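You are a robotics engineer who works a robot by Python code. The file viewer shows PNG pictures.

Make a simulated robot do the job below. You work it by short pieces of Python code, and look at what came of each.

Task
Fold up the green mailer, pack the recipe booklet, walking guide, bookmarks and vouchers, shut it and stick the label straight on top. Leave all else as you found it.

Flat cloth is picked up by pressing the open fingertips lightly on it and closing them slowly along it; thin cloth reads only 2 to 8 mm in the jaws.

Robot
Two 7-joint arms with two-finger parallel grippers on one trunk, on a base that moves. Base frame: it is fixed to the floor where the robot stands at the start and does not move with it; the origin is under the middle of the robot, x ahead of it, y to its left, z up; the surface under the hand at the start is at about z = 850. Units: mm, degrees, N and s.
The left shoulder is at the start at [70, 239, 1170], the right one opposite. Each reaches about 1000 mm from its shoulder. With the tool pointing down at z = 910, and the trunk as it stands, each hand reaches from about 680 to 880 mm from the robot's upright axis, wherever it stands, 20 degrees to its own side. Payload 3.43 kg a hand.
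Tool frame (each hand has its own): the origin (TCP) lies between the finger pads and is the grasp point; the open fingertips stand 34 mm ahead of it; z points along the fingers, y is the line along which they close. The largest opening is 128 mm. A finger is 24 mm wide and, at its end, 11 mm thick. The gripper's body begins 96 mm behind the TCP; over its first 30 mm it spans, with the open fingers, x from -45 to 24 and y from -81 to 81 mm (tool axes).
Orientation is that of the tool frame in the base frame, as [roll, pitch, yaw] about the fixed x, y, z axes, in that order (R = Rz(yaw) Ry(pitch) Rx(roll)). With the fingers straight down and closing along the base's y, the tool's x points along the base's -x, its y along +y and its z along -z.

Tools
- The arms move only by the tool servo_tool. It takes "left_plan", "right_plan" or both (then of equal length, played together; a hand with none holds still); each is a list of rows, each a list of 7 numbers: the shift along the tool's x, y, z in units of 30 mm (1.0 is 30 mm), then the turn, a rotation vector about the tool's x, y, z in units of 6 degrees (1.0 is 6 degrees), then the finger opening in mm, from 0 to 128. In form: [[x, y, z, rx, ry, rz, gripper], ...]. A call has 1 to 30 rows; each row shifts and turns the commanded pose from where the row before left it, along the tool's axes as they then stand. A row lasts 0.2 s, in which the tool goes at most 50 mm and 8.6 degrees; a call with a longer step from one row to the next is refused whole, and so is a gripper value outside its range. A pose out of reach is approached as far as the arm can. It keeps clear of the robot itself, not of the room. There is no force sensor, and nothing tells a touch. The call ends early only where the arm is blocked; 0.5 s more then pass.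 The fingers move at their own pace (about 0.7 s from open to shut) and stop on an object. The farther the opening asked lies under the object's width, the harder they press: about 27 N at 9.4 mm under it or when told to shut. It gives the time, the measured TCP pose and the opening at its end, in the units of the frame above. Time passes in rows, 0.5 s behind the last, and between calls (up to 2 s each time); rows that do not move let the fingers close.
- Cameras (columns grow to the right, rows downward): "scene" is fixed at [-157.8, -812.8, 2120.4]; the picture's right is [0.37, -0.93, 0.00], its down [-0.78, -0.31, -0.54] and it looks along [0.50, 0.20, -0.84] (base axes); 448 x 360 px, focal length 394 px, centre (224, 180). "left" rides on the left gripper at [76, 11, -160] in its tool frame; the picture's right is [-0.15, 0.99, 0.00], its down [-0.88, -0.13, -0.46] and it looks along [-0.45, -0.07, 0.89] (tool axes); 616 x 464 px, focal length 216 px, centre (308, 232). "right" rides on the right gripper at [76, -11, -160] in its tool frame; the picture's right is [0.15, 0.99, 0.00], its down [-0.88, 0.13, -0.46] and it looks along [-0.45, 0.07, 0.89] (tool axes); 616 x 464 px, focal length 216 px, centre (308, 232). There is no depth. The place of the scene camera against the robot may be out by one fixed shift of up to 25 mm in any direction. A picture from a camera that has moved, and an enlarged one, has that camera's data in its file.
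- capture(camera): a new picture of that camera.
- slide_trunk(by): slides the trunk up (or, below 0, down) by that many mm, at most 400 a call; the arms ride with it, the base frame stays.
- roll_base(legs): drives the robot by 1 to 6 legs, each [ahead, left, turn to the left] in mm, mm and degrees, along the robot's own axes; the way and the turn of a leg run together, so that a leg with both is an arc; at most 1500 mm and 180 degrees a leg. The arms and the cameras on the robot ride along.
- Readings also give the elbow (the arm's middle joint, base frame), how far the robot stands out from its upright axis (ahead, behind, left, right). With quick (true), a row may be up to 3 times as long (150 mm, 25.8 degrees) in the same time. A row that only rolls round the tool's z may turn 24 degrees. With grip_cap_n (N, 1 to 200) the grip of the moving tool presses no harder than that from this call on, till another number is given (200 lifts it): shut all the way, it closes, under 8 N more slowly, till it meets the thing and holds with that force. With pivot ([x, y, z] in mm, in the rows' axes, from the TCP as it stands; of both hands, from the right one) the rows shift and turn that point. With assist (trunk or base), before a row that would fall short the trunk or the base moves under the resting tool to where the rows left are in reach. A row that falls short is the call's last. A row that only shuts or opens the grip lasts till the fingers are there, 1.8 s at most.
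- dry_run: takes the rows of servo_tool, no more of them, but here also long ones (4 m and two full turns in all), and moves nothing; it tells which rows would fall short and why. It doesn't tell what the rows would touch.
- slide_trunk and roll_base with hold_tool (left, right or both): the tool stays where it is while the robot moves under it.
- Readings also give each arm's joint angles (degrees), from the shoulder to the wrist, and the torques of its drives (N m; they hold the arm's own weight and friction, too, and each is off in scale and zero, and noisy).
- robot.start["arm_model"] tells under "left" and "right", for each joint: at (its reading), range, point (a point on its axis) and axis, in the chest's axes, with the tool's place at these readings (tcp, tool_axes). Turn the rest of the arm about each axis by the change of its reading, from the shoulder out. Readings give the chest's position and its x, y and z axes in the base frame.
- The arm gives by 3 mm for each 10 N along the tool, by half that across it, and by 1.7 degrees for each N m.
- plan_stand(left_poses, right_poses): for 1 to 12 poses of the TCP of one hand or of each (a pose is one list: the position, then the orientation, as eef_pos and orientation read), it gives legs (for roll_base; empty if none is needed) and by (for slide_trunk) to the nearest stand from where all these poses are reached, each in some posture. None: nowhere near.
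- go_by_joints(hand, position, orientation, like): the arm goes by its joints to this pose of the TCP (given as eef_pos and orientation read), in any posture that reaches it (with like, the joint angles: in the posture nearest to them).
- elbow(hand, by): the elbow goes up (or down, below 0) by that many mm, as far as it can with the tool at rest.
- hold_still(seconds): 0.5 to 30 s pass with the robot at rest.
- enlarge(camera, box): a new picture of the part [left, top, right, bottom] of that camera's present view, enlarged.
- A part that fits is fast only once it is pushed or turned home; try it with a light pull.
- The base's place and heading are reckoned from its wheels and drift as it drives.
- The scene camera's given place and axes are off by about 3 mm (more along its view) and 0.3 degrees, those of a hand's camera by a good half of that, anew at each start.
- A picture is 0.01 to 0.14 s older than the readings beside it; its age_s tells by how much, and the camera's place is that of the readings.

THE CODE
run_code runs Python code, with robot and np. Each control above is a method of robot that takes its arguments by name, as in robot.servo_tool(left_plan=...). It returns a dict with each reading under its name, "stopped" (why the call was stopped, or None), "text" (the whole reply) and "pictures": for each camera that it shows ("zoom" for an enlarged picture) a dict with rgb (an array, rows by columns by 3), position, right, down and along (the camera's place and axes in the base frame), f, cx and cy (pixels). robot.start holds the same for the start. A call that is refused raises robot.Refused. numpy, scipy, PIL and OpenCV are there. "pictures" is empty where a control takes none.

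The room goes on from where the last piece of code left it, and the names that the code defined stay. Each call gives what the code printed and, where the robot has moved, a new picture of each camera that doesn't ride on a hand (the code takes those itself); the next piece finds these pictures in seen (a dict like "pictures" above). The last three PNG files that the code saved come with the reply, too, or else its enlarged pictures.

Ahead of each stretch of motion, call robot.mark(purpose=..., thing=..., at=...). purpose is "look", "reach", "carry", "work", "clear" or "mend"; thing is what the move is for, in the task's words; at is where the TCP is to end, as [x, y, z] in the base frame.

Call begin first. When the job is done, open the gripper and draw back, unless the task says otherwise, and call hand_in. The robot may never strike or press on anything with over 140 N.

Request:
begin()

```text
The code runs in /workdir/runs/start0.
t: 0.0
left_eef_pos: [602.3, -102.5, 1070.8]
left_orientation: [179.9, -0.1, -179.9]
left_finger_gap: 128.0
left_joint angles: [98.8, 1.0, -80.9, 77.0, 96.5, -100.9, 77.3]
left_joint torques: [22.61, 1.82, 9.7, -0.71, -0.23, 0.0, -0.43]
left_elbow: [492.8, 216.5, 1243.0]
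right_eef_pos: [335.2, -500.7, 1099.2]
right_orientation: [179.8, -0.1, 180.0]
right_finger_gap: 127.7
right_joint angles: [43.4, 97.9, -17.1, 127.8, -68.5, 106.9, -143.1]
right_joint torques: [3.89, 12.76, 11.38, -1.7, -0.02, -0.09, -0.07]
right_elbow: [57.6, -663.4, 1225.2]
trunk travel left (down, up): [-650.0, 290.0]
robot x, y, heading: [-1.3, -0.4, -0.1]
stands out: [648.0, 299.0, 300.0, 747.0]
chest position: [4.1, -4.4, 1169.6]
chest axes: [[1.0, 0.0, -0.0032], [0.0, 1.0, 0.0024], [0.0032, -0.0024, 1.0]]
at 0 s; pictures: scene
```

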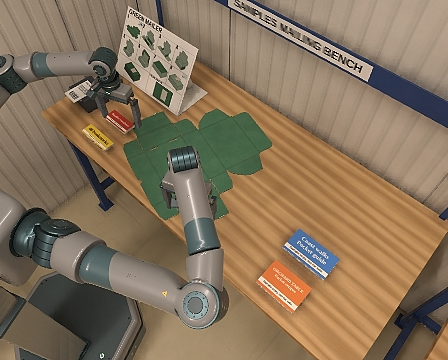

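```python
import pickle
from PIL import Image
def save(p,name,scale=1):
    im=Image.fromarray(p['rgb'].astype(np.uint8))
    if scale!=1: im=im.resize((int(im.width*scale),int(im.height*scale)),Image.LANCZOS)
    im.save(name)
print(robot.start.keys())
print(robot.start['arm_model'])
z=robot.enlarge(camera='scene',box=[110,0,210,120]); p=z['pictures']['zoom']; save(p,'card.png'); print(p['rgb'].shape, {k:v for k,v in p.items() if k!='rgb'})
L0=robot.capture(camera='left')['pictures']['left']; save(L0,'L0.png',2)
R0=robot.capture(camera='right')['pictures']['right']; save(R0,'R0.png',2)
print({k:v for k,v in L0.items() if k!='rgb'})
```

```text
dict_keys(['stopped', 'text', 't', 'left_eef_pos', 'left_orientation', 'left_finger_gap', 'left_joint angles', 'left_joint torques', 'left_elbow', 'right_eef_pos', 'right_orientation', 'right_finger_gap', 'right_joint angles', 'right_joint torques', 'right_elbow', 'trunk travel left (down, up)', 'robot x, y, heading', 'stands out', 'chest position', 'chest axes', 'pictures', 'arm_model'])
{'left': {'at': [98.83, 1.04, -80.86, 77.0, 96.54, -100.86, 77.34], 'range': [[-66.0, 170.0], [-23.0, 147.0], [-147.0, 147.0], [2.0, 144.0], [-164.0, 164.0], [-115.0, 115.0], [-172.0, 172.0]], 'point': [[66.2, 166.1, 0.2], [66.2, 242.2, 0.0], [193.1, 244.6, 20.1], [489.0, 217.9, 72.4], [543.7, 122.6, 96.9], [592.9, -96.5, 141.1], [593.2, -96.7, 86.1]], 'axis': [[0.0, -1.0, 0.0024], [-0.1566, 0.0023, 0.9877], [-0.9875, -0.0185, -0.1565], [0.1575, -0.1611, -0.9743], [-0.2152, 0.9573, -0.1931], [-0.9755, -0.2201, -0.0043], [-0.0052, 0.0037, 1.0]], 'slides': [False, False, False, False, False, False, False], 'tcp': [594.2, -97.3, -94.9], 'tool_axes': [[-1.0, -0.001, -0.0052], [-0.001, 1.0, -0.0037], [0.0052, -0.0037, -1.0]]}, 'right': {'at': [43.44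, 97.9, -17.09, 127.79, -68.54, 106.88, -143.09], 'range': [[-66.0, 170.0], [-23.0, 147.0], [-147.0, 147.0], [2.0, 144.0], [-164.0, 164.0], [-115.0, 115.0], [-172.0, 172.0]], 'point': [[66.2, -160.5, 1.0], [66.2, -236.7, 1.1], [54.0, -363.9, 14.2], [54.7, -662.2, 59.4], [152.4, -626.5, 102.5], [327.2, -494.7, 169.4], [327.4, -494.9, 114.4]], 'axis': [[0.0, -1.0, 0.0024], [-0.7238, -0.0016, -0.69], [-0.0949, -0.9903, 0.1019], [-0.4406, 0.1335, 0.8877], [0.7636, 0.5757, 0.2923], [-0.6005, 0.7996, -0.0062], [0.0054, -0.0038, -1.0]], 'slides': [False, False, False, False, False, False, False], 'tcp': [328.4, -495.6, -66.6], 'tool_axes': [[-1.0, 0.0, -0.0054], [0.0, 1.0, -0.0038], [0.0054, -0.0038, -1.0]]}}
(360, 448, 3) {'position': array([-157.8, -812.8, 2120.4]), 'right': array([ 0.3725, -0.928 ,  0.    ]), 'down': array([-0.7802, -0.3132, -0.5415]), 'along': array([ 0.5025,  0.2017, -0.8407]), 'f': 1181.8, 'cx': 416.0, 'cy': 540.0, 'age_s': 0.075}
{'position': array([ 524. ,  -92.4, 1230.3]), 'right': array([1.461e-01, 9.893e-01, 5.000e-04]), 'down': array([ 0.8818, -0.1305,  0.4532]), 'along': array([ 0.4484, -0.0658, -0.8914]), 'f': 215.5, 'cx': 308.0, 'cy': 232.0, 'age_s': 0.029}
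at 0 s; pictures: card.png, L0.png, R0.png
```

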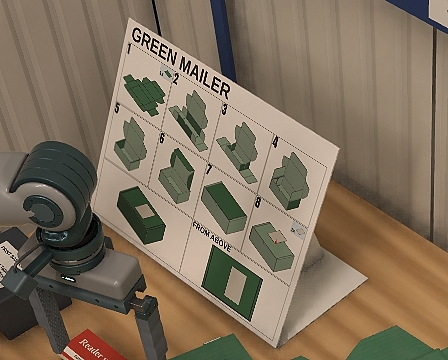

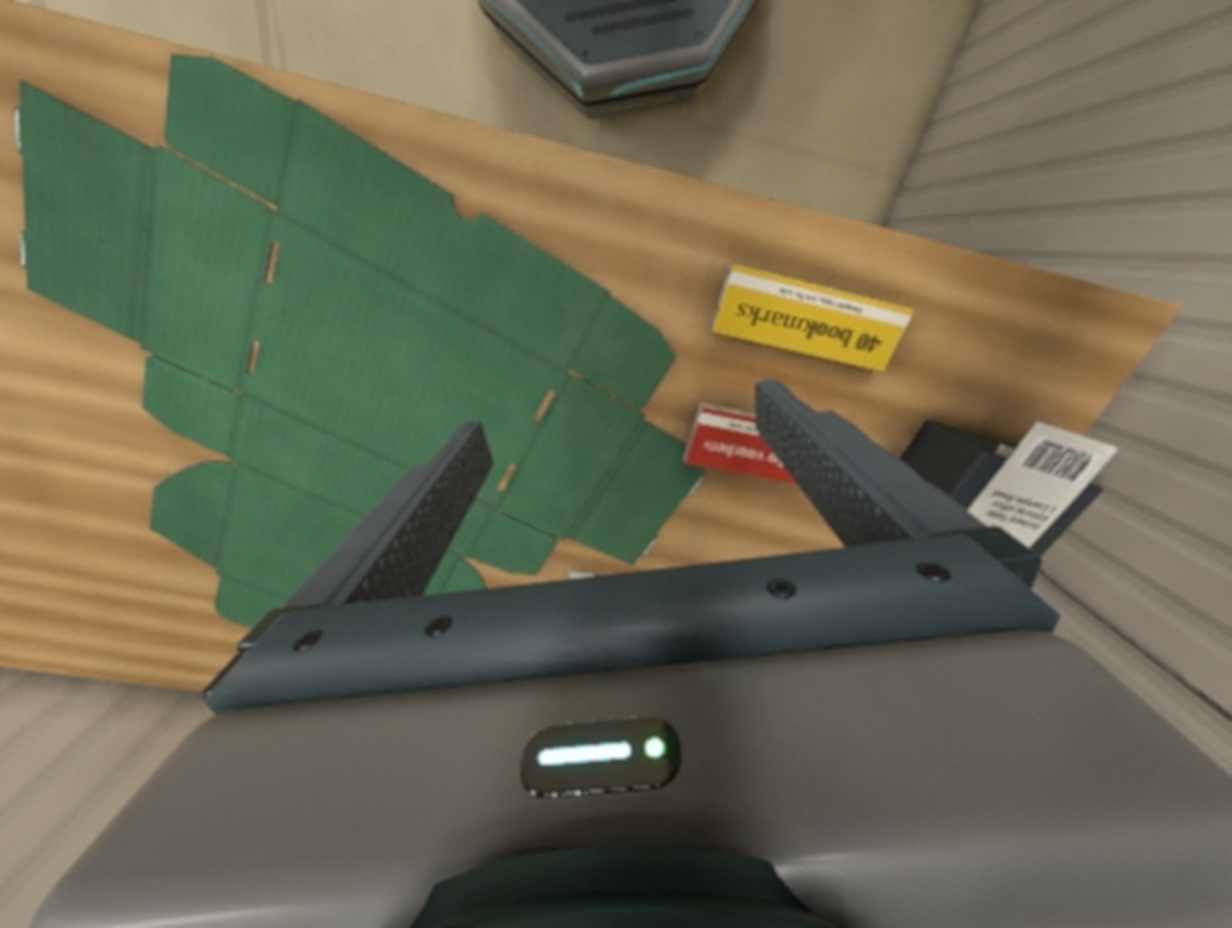

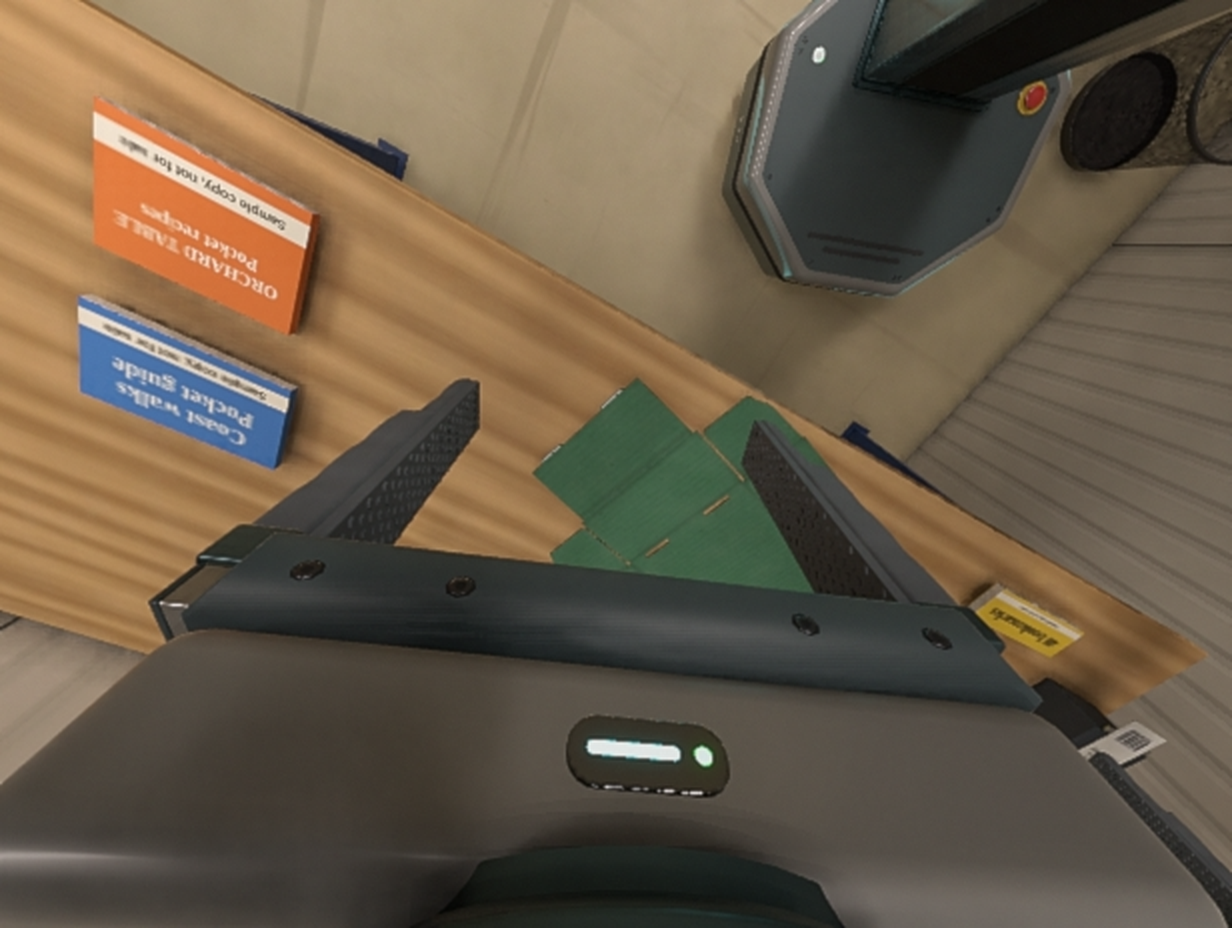

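```python
def zoom(cam,box,name=None,scale=2):
    p=robot.enlarge(camera=cam,box=box)['pictures']['zoom']
    if name: save(p,name,scale)
    return p
zoom('scene',[115,15,165,55],'c1.png',3)
zoom('scene',[150,30,200,70],'c2.png',3)
zoom('scene',[112,50,192,115],'c3.png',3)
```

```text
at 0 s; pictures: c1.png, c2.png, c3.png
```

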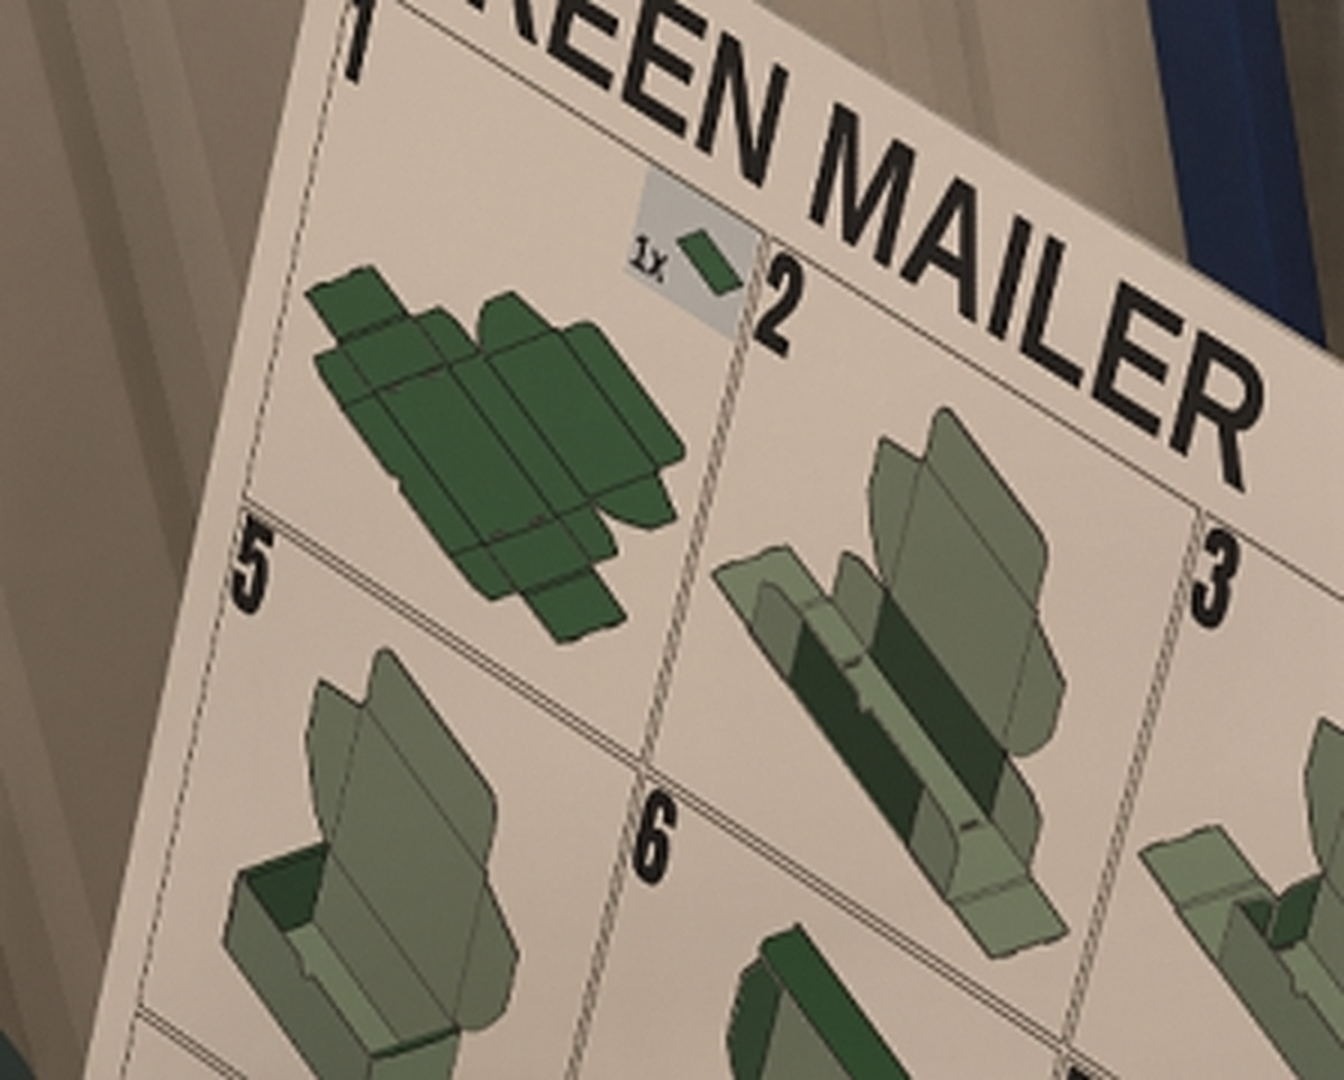

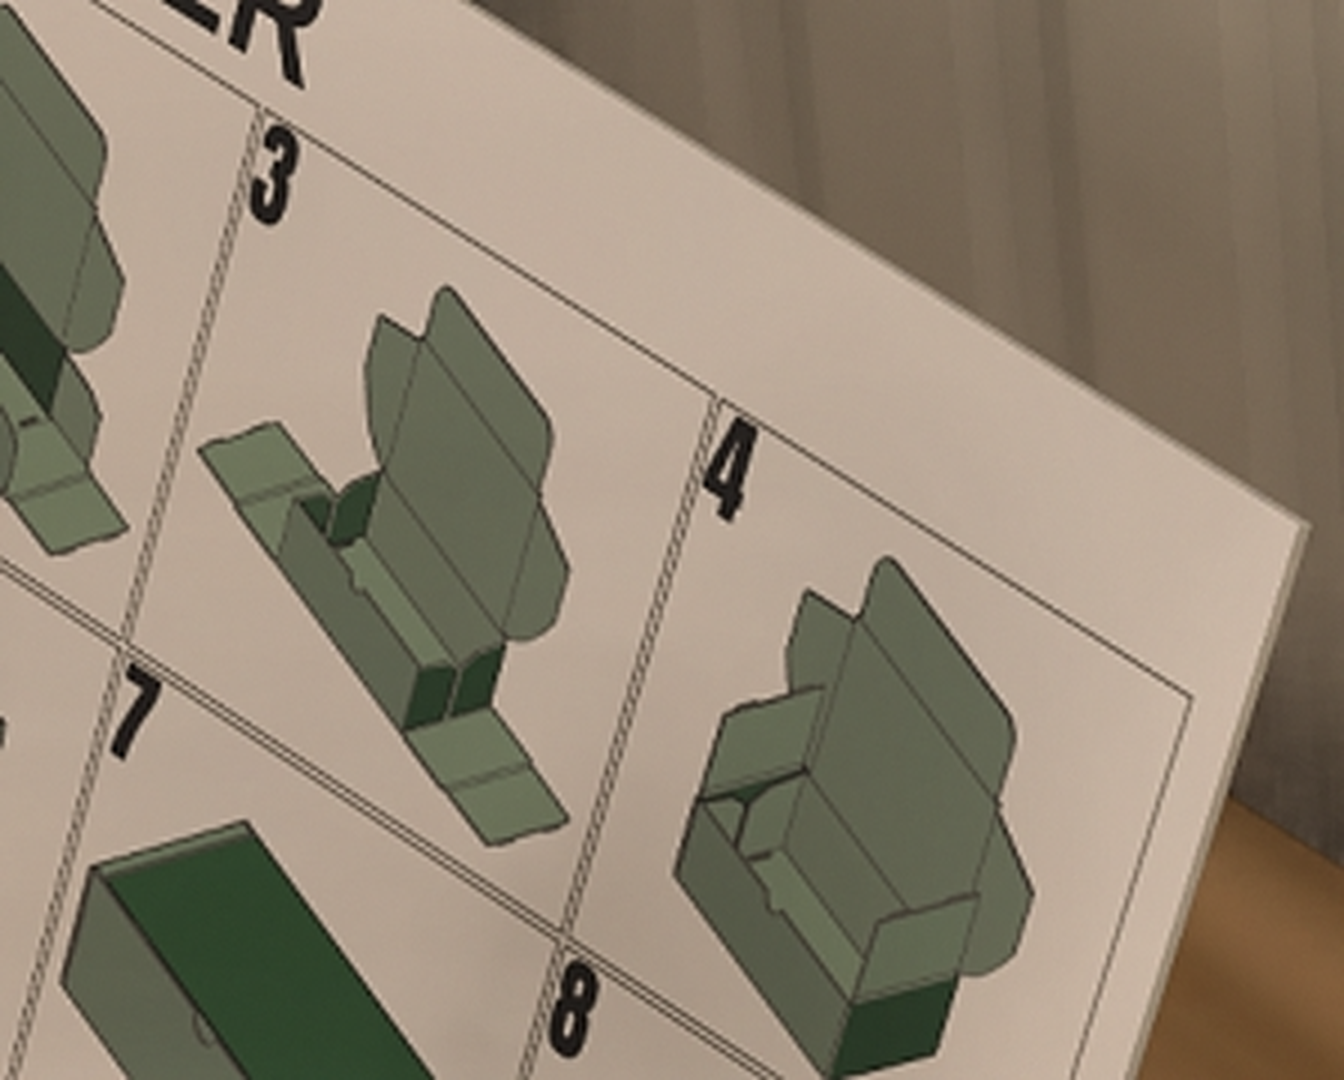

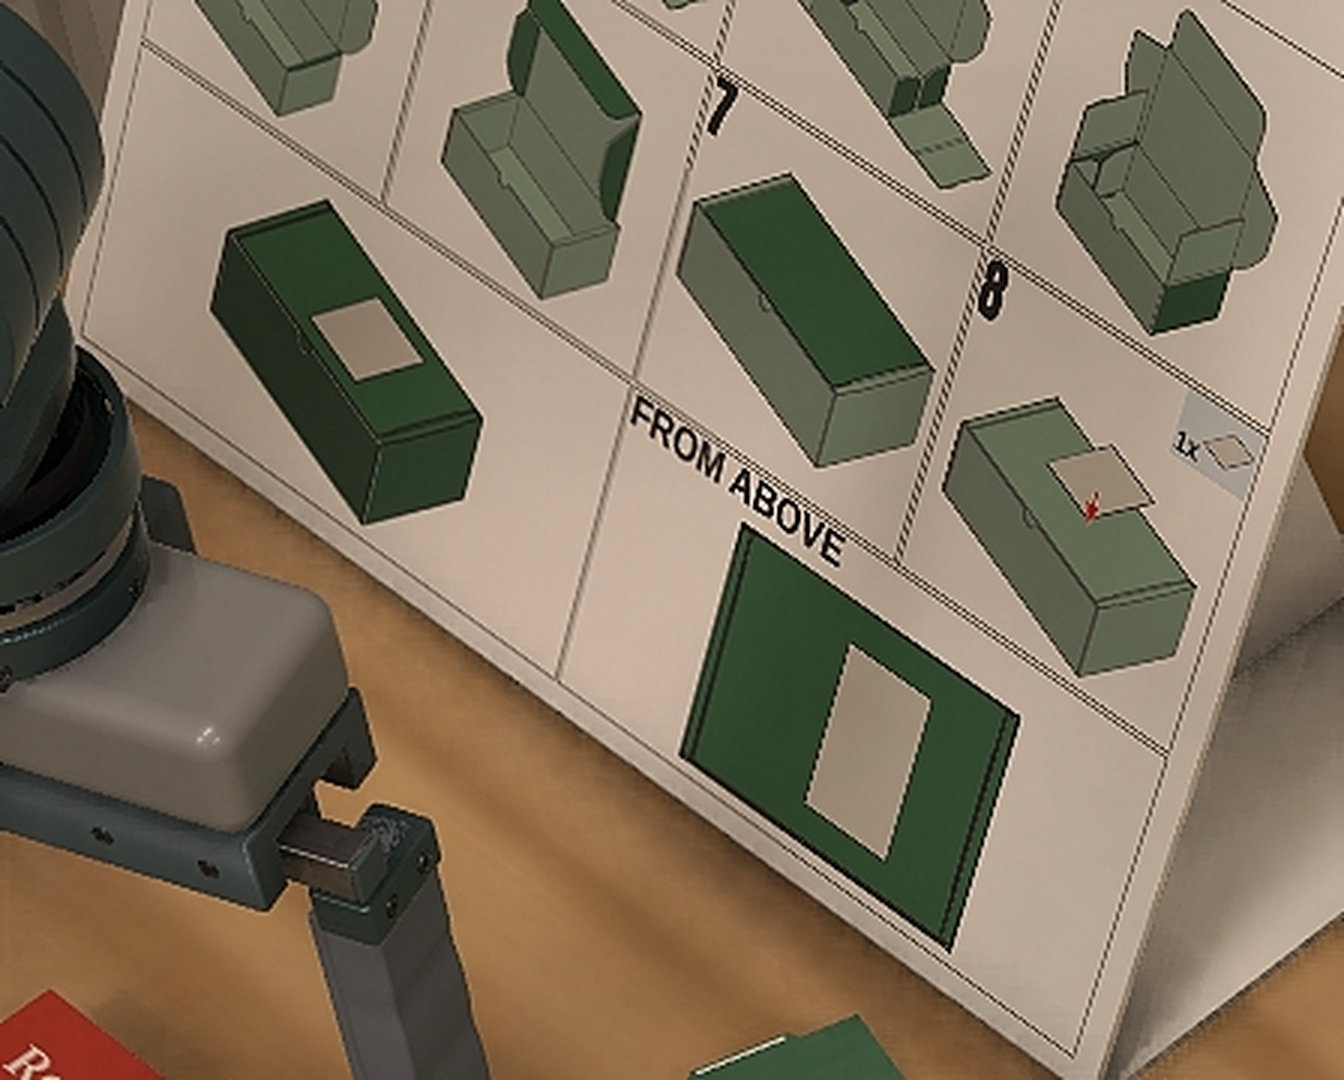

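```python
import cv2
from scipy.spatial.transform import Rotation as Rot
def ray(p,u,v):
    d=np.array(p['along'])+np.array(p['right'])*(u-p['cx'])/p['f']+np.array(p['down'])*(v-p['cy'])/p['f']
    return np.array(p['position'],float), d/np.linalg.norm(d)
def onz(p,u,v,z):
    o,d=ray(p,u,v); return o+d*(z-o[2])/d[2]
def proj(p,X):
    X=np.asarray(X,float)-np.array(p['position']); w=X@np.array(p['along'])
    return np.stack([p['cx']+p['f']*(X@np.array(p['right']))/w, p['cy']+p['f']*(X@np.array(p['down']))/w],-1)
def tri(obs):
    A=np.zeros((3,3));b=np.zeros(3);rs=[]
    for p,u,v in obs:
        o,d=ray(p,u,v);M=np.eye(3)-np.outer(d,d);A+=M;b+=M@o;rs.append((o,M))
    X=np.linalg.solve(A,b); return X,[round(float(np.linalg.norm(M@(X-o))),1) for o,M in rs]
def tiles(cam,box,nx,ny):
    l,t,r,b=box; out=[]
    for i in range(nx):
        for j in range(ny):
            out.append(zoom(cam,[int(l+(r-l)*i/nx),int(t+(b-t)*j/ny),int(np.ceil(l+(r-l)*(i+1)/nx))+0,int(np.ceil(t+(b-t)*(j+1)/ny))+0]))
    return out
def ortho(ps,x0,x1,y0,y1,z,s=1.5,grid=50,T=None):
    # image up=+x, left=+y
    H=int((x1-x0)*s);W=int((y1-y0)*s)
    xs=x1-(np.arange(H)+.5)/s; ys=y1-(np.arange(W)+.5)/s
    P=np.stack([xs[:,None]*np.ones((1,W)),np.ones((H,1))*ys[None,:],np.full((H,W),z,float)],-1)
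    if T is not None: P=P@T[:3,:3].T+T[:3,3]
    out=np.zeros((H,W,3),np.uint8)
    for p in ps:
        uv=proj(p,P).astype(np.float32); h,w=p['rgb'].shape[:2]
        wz=(P-np.array(p['position']))@np.array(p['along'])
        m=(uv[...,0]>=0)&(uv[...,0]<=w)&(uv[...,1]>=0)&(uv[...,1]<=h)&(wz>0)
        im=cv2.remap(p['rgb'].astype(np.uint8),uv[...,0]-.5,uv[...,1]-.5,cv2.INTER_CUBIC,borderMode=cv2.BORDER_REPLICATE)
        out[m]=im[m]
    if grid:
        for x in range(int(np.ceil(x0/grid))*grid,int(x1)+1,grid):
            r=int((x1-x)*s); cv2.putText(out,str(x),(2,r+4),0,0.45,(255,255,255),1)
            for y in range(int(np.ceil(y0/grid))*grid,int(y1)+1,grid):
                c=int((y1-y)*s); cv2.drawMarker(out,(c,r),(255,255,0),cv2.MARKER_CROSS,7,1)
        for y in range(int(np.ceil(y0/grid))*grid,int(y1)+1,grid):
            cv2.putText(out,str(y),(int((y1-y)*s)-14,12),0,0.45,(255,255,255),1)
    return out
S0=tiles('scene',[30,30,360,330],4,4)
L0t=tiles('left',[0,0,616,348],4,3)
R0t=tiles('right',[0,0,616,348],4,3)
Image.fromarray(ortho(S0,100,1100,-1200,300,850,1.0)).save('oS.png')
Image.fromarray(ortho(L0t,250,950,-700,200,850,1.7)).save('oL.png')
Image.fromarray(ortho(R0t,100,850,-1100,100,850,1.3)).save('oR.png')
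```

```text
at 0 s; pictures: oS.png, oL.png, oR.png
```

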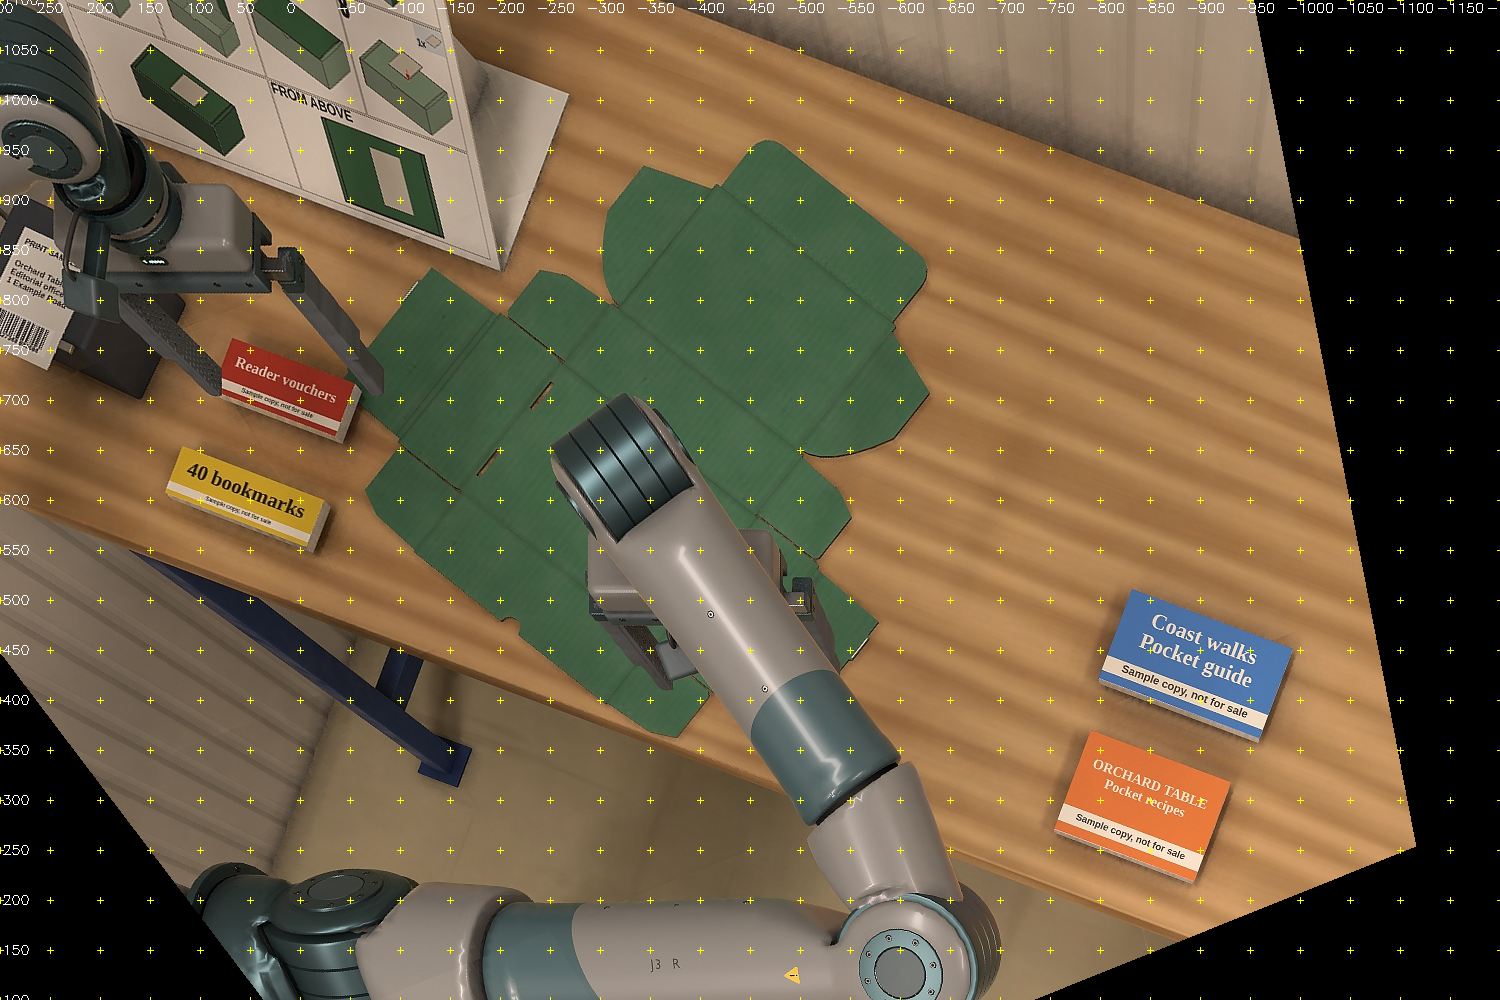

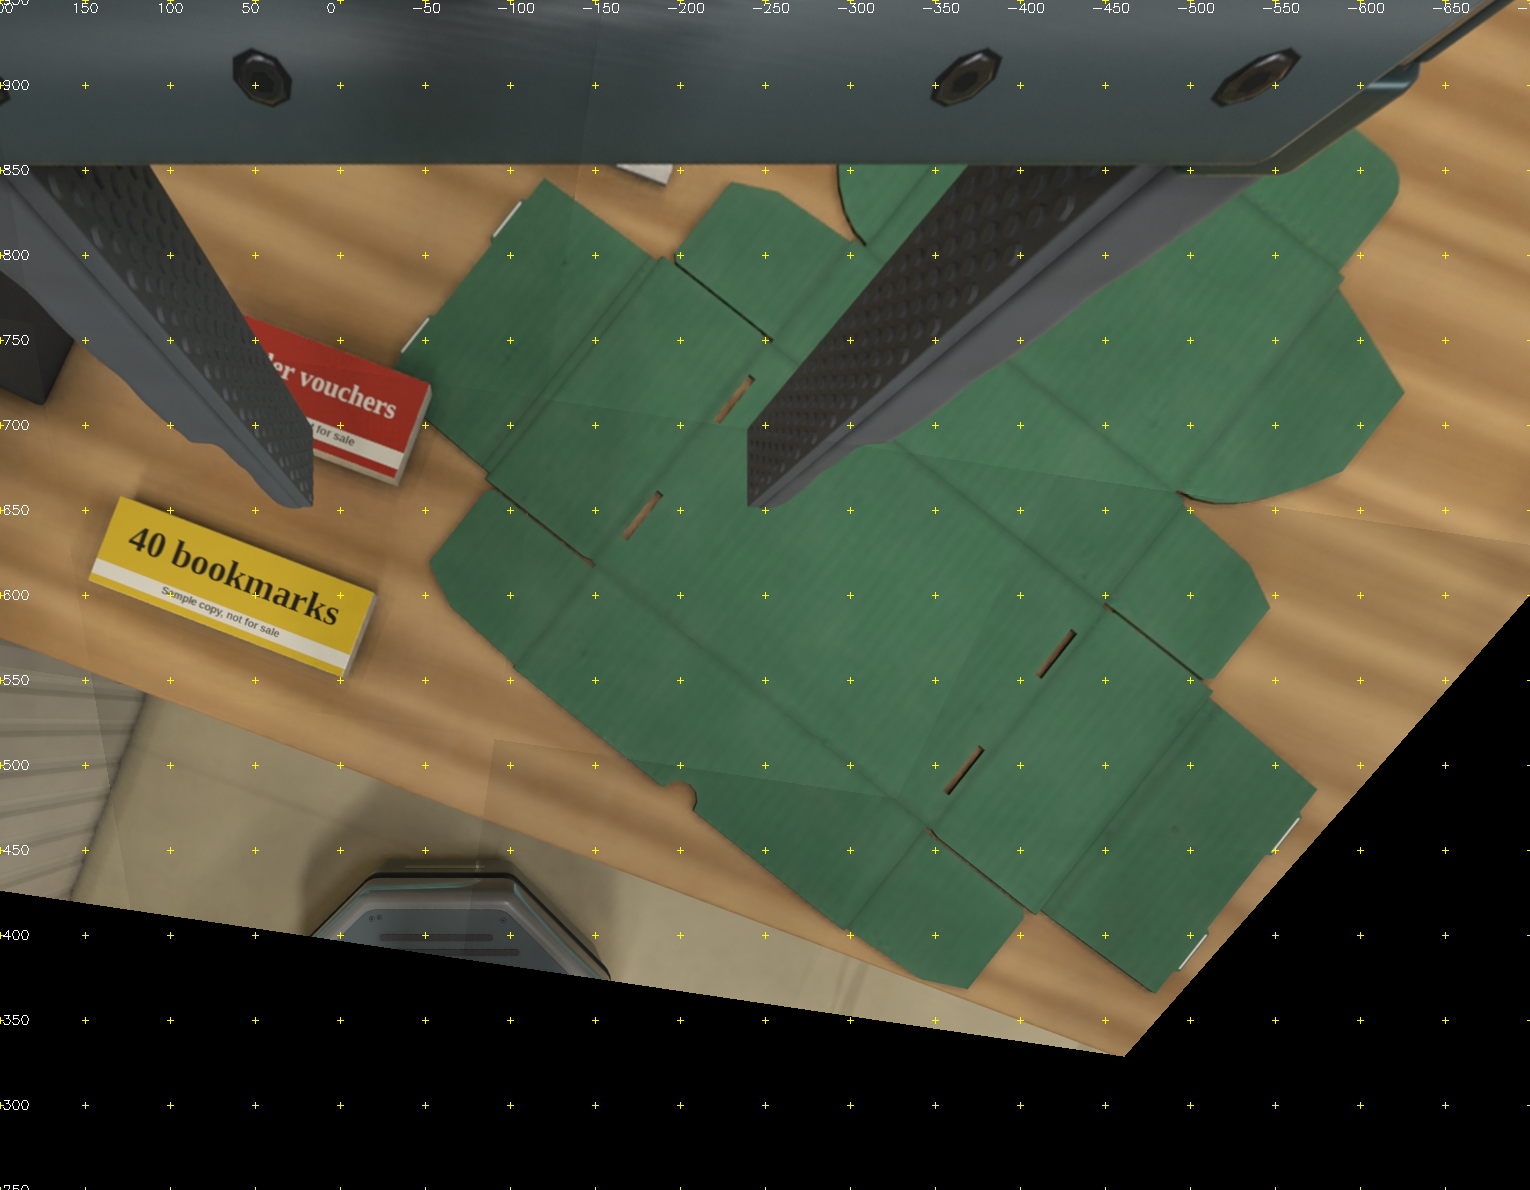

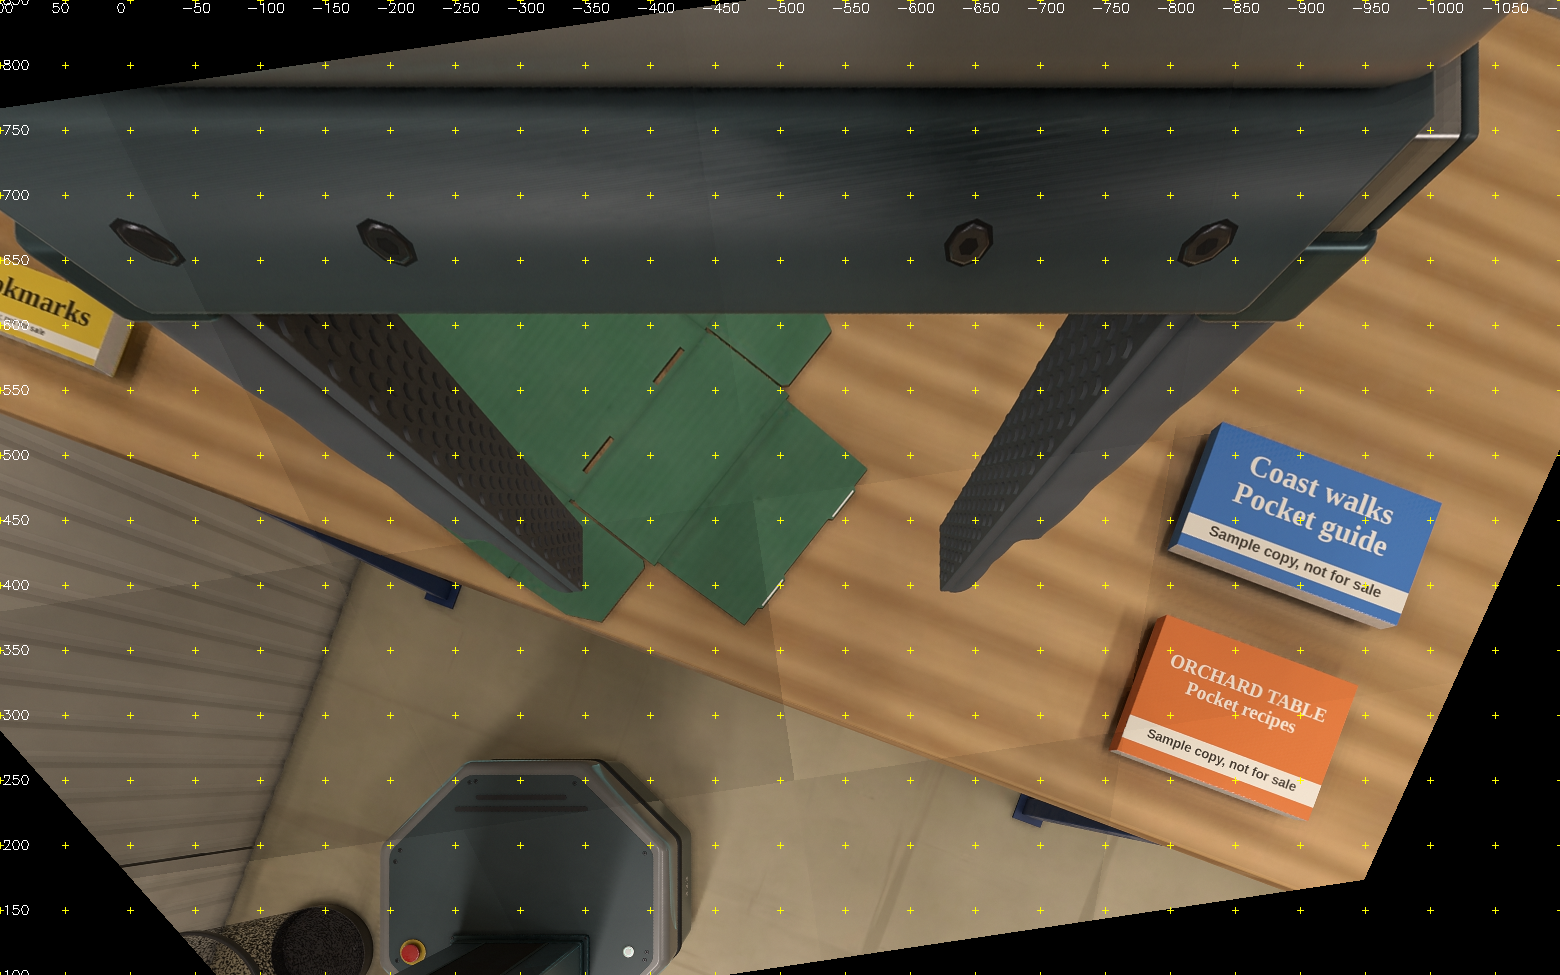

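```python
def sph(p,x,y,z=850): 
    u,v=proj(p,[x,y,z]); return (p,u,v)
pl=[(578.5,-431.5),(552,-412),(510,-376.5),(484,-357),(486,-574),(367,-480)]
pr=[(582,-425),(556,-403.5),(514,-370),(488,-349),(489,-566),(369.5,-472.5)]
for a,b in zip(pl,pr): print(tri([sph(L0,*a),sph(R0,*b)]))
def frame(x,y,z,yaw):
    T=np.eye(4);T[:3,:3]=Rot.from_euler('z',yaw,degrees=True).as_matrix();T[:3,3]=[x,y,z];return T
c=np.mean([onz(*sph(L0,*a),856) for a in [(618,-148),(750,-254),(594,-450),(462,-346)]],0);print(c)
TB=frame(c[0],c[1],0,-38.3)
Image.fromarray(ortho(L0t,-200,250,-320,320,856,2.5,T=TB)).save('oL.png')
Image.fromarray(ortho(R0t,-200,120,-320,50,856,3,T=TB)).save('oR.png')
Image.fromarray(ortho(S0,-200,450,-350,450,850,1.8,T=TB)).save('oS.png')
```

```text
(array([ 577.5667781 , -426.26004992,  855.76835469]), [0.1, 0.1])
(array([ 551.1333508 , -405.55670446,  857.28268376]), [0.4, 0.4])
(array([ 510.23130011, -372.05734308,  855.98047725]), [0.0, 0.0])
(array([ 484.43539722, -351.90893768,  856.96842055]), [0.4, 0.4])
(array([ 486.16824153, -565.51242343,  856.17940969]), [0.7, 0.7])
(array([ 368.71234903, -473.49808021,  855.78624743]), [0.9, 0.9])
[ 604.71403774 -296.25583227  856.        ]
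at 0 s; pictures: oL.png, oR.png, oS.png
```

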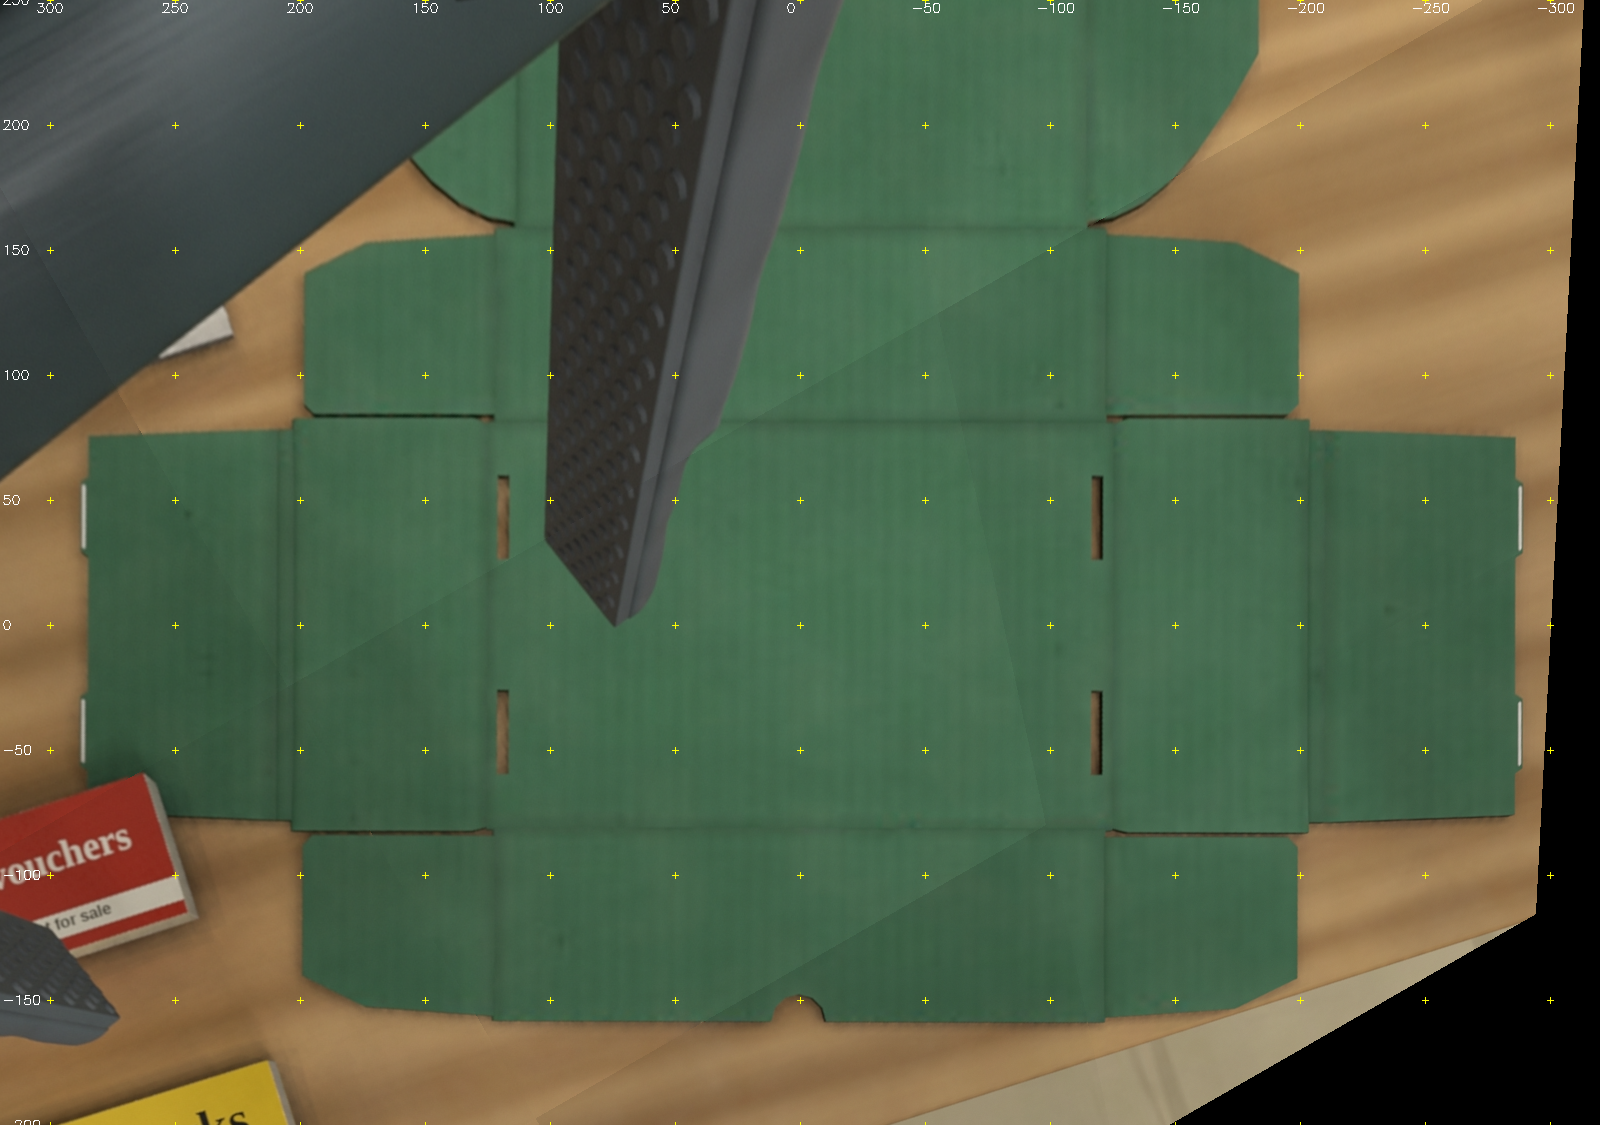

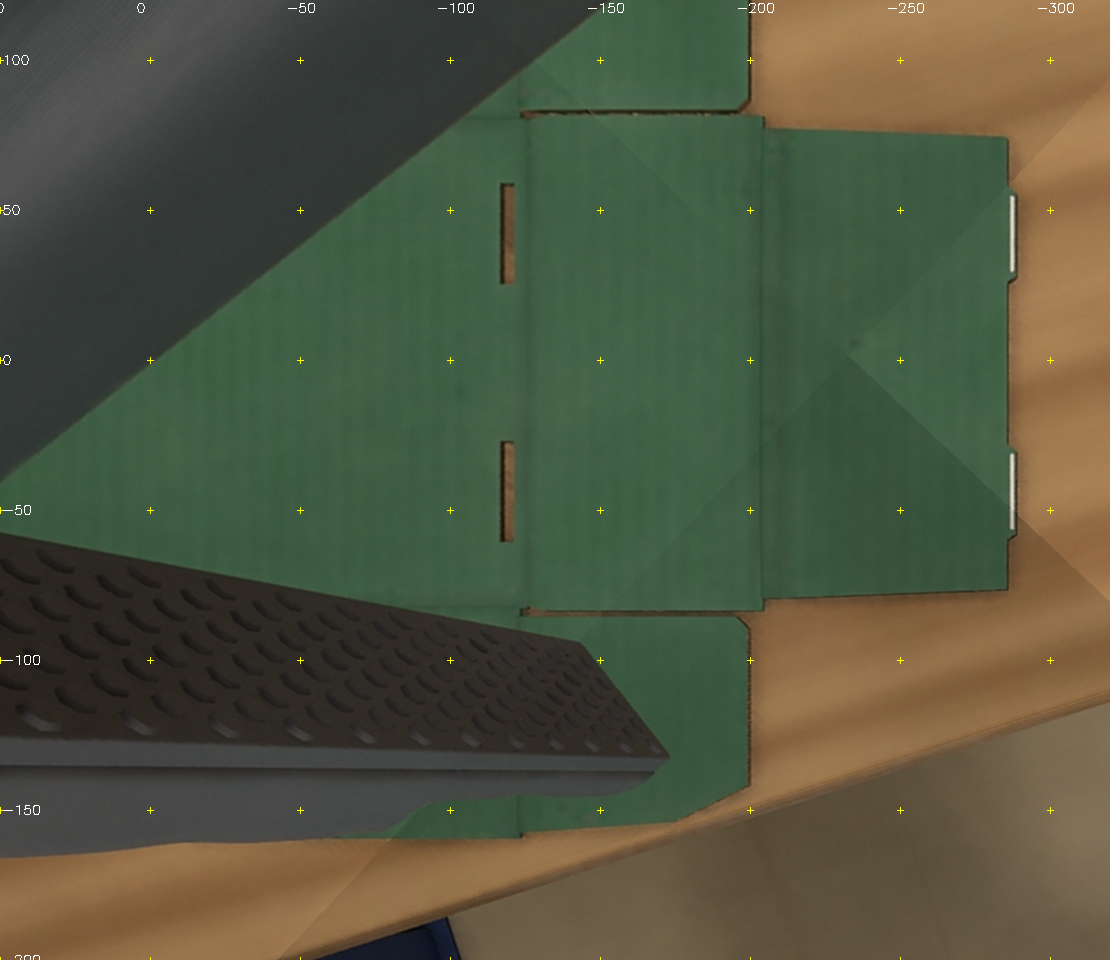

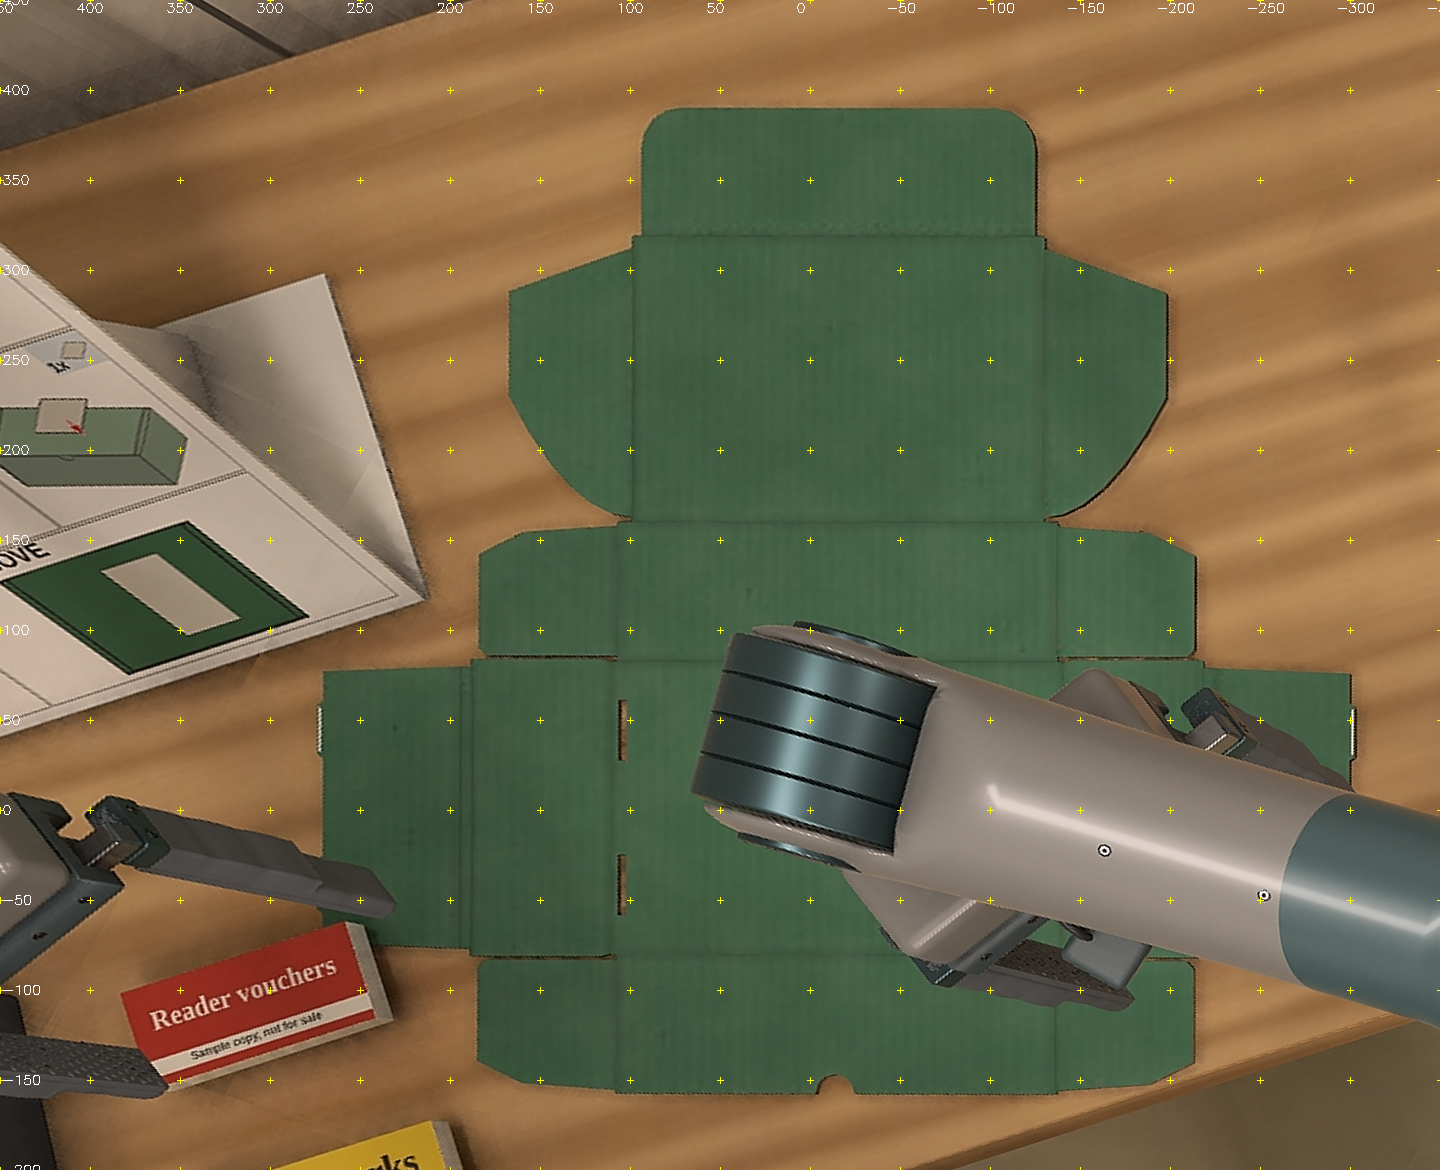

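```python
a=zoom('scene',[95,95,155,143],'z1.png',3)
b=zoom('scene',[55,65,115,113],'z2.png',3)
c_=zoom('left',[320,180,420,260],'z3.png',2)
```

```text
at 0 s; pictures: z1.png, z2.png, z3.png
```

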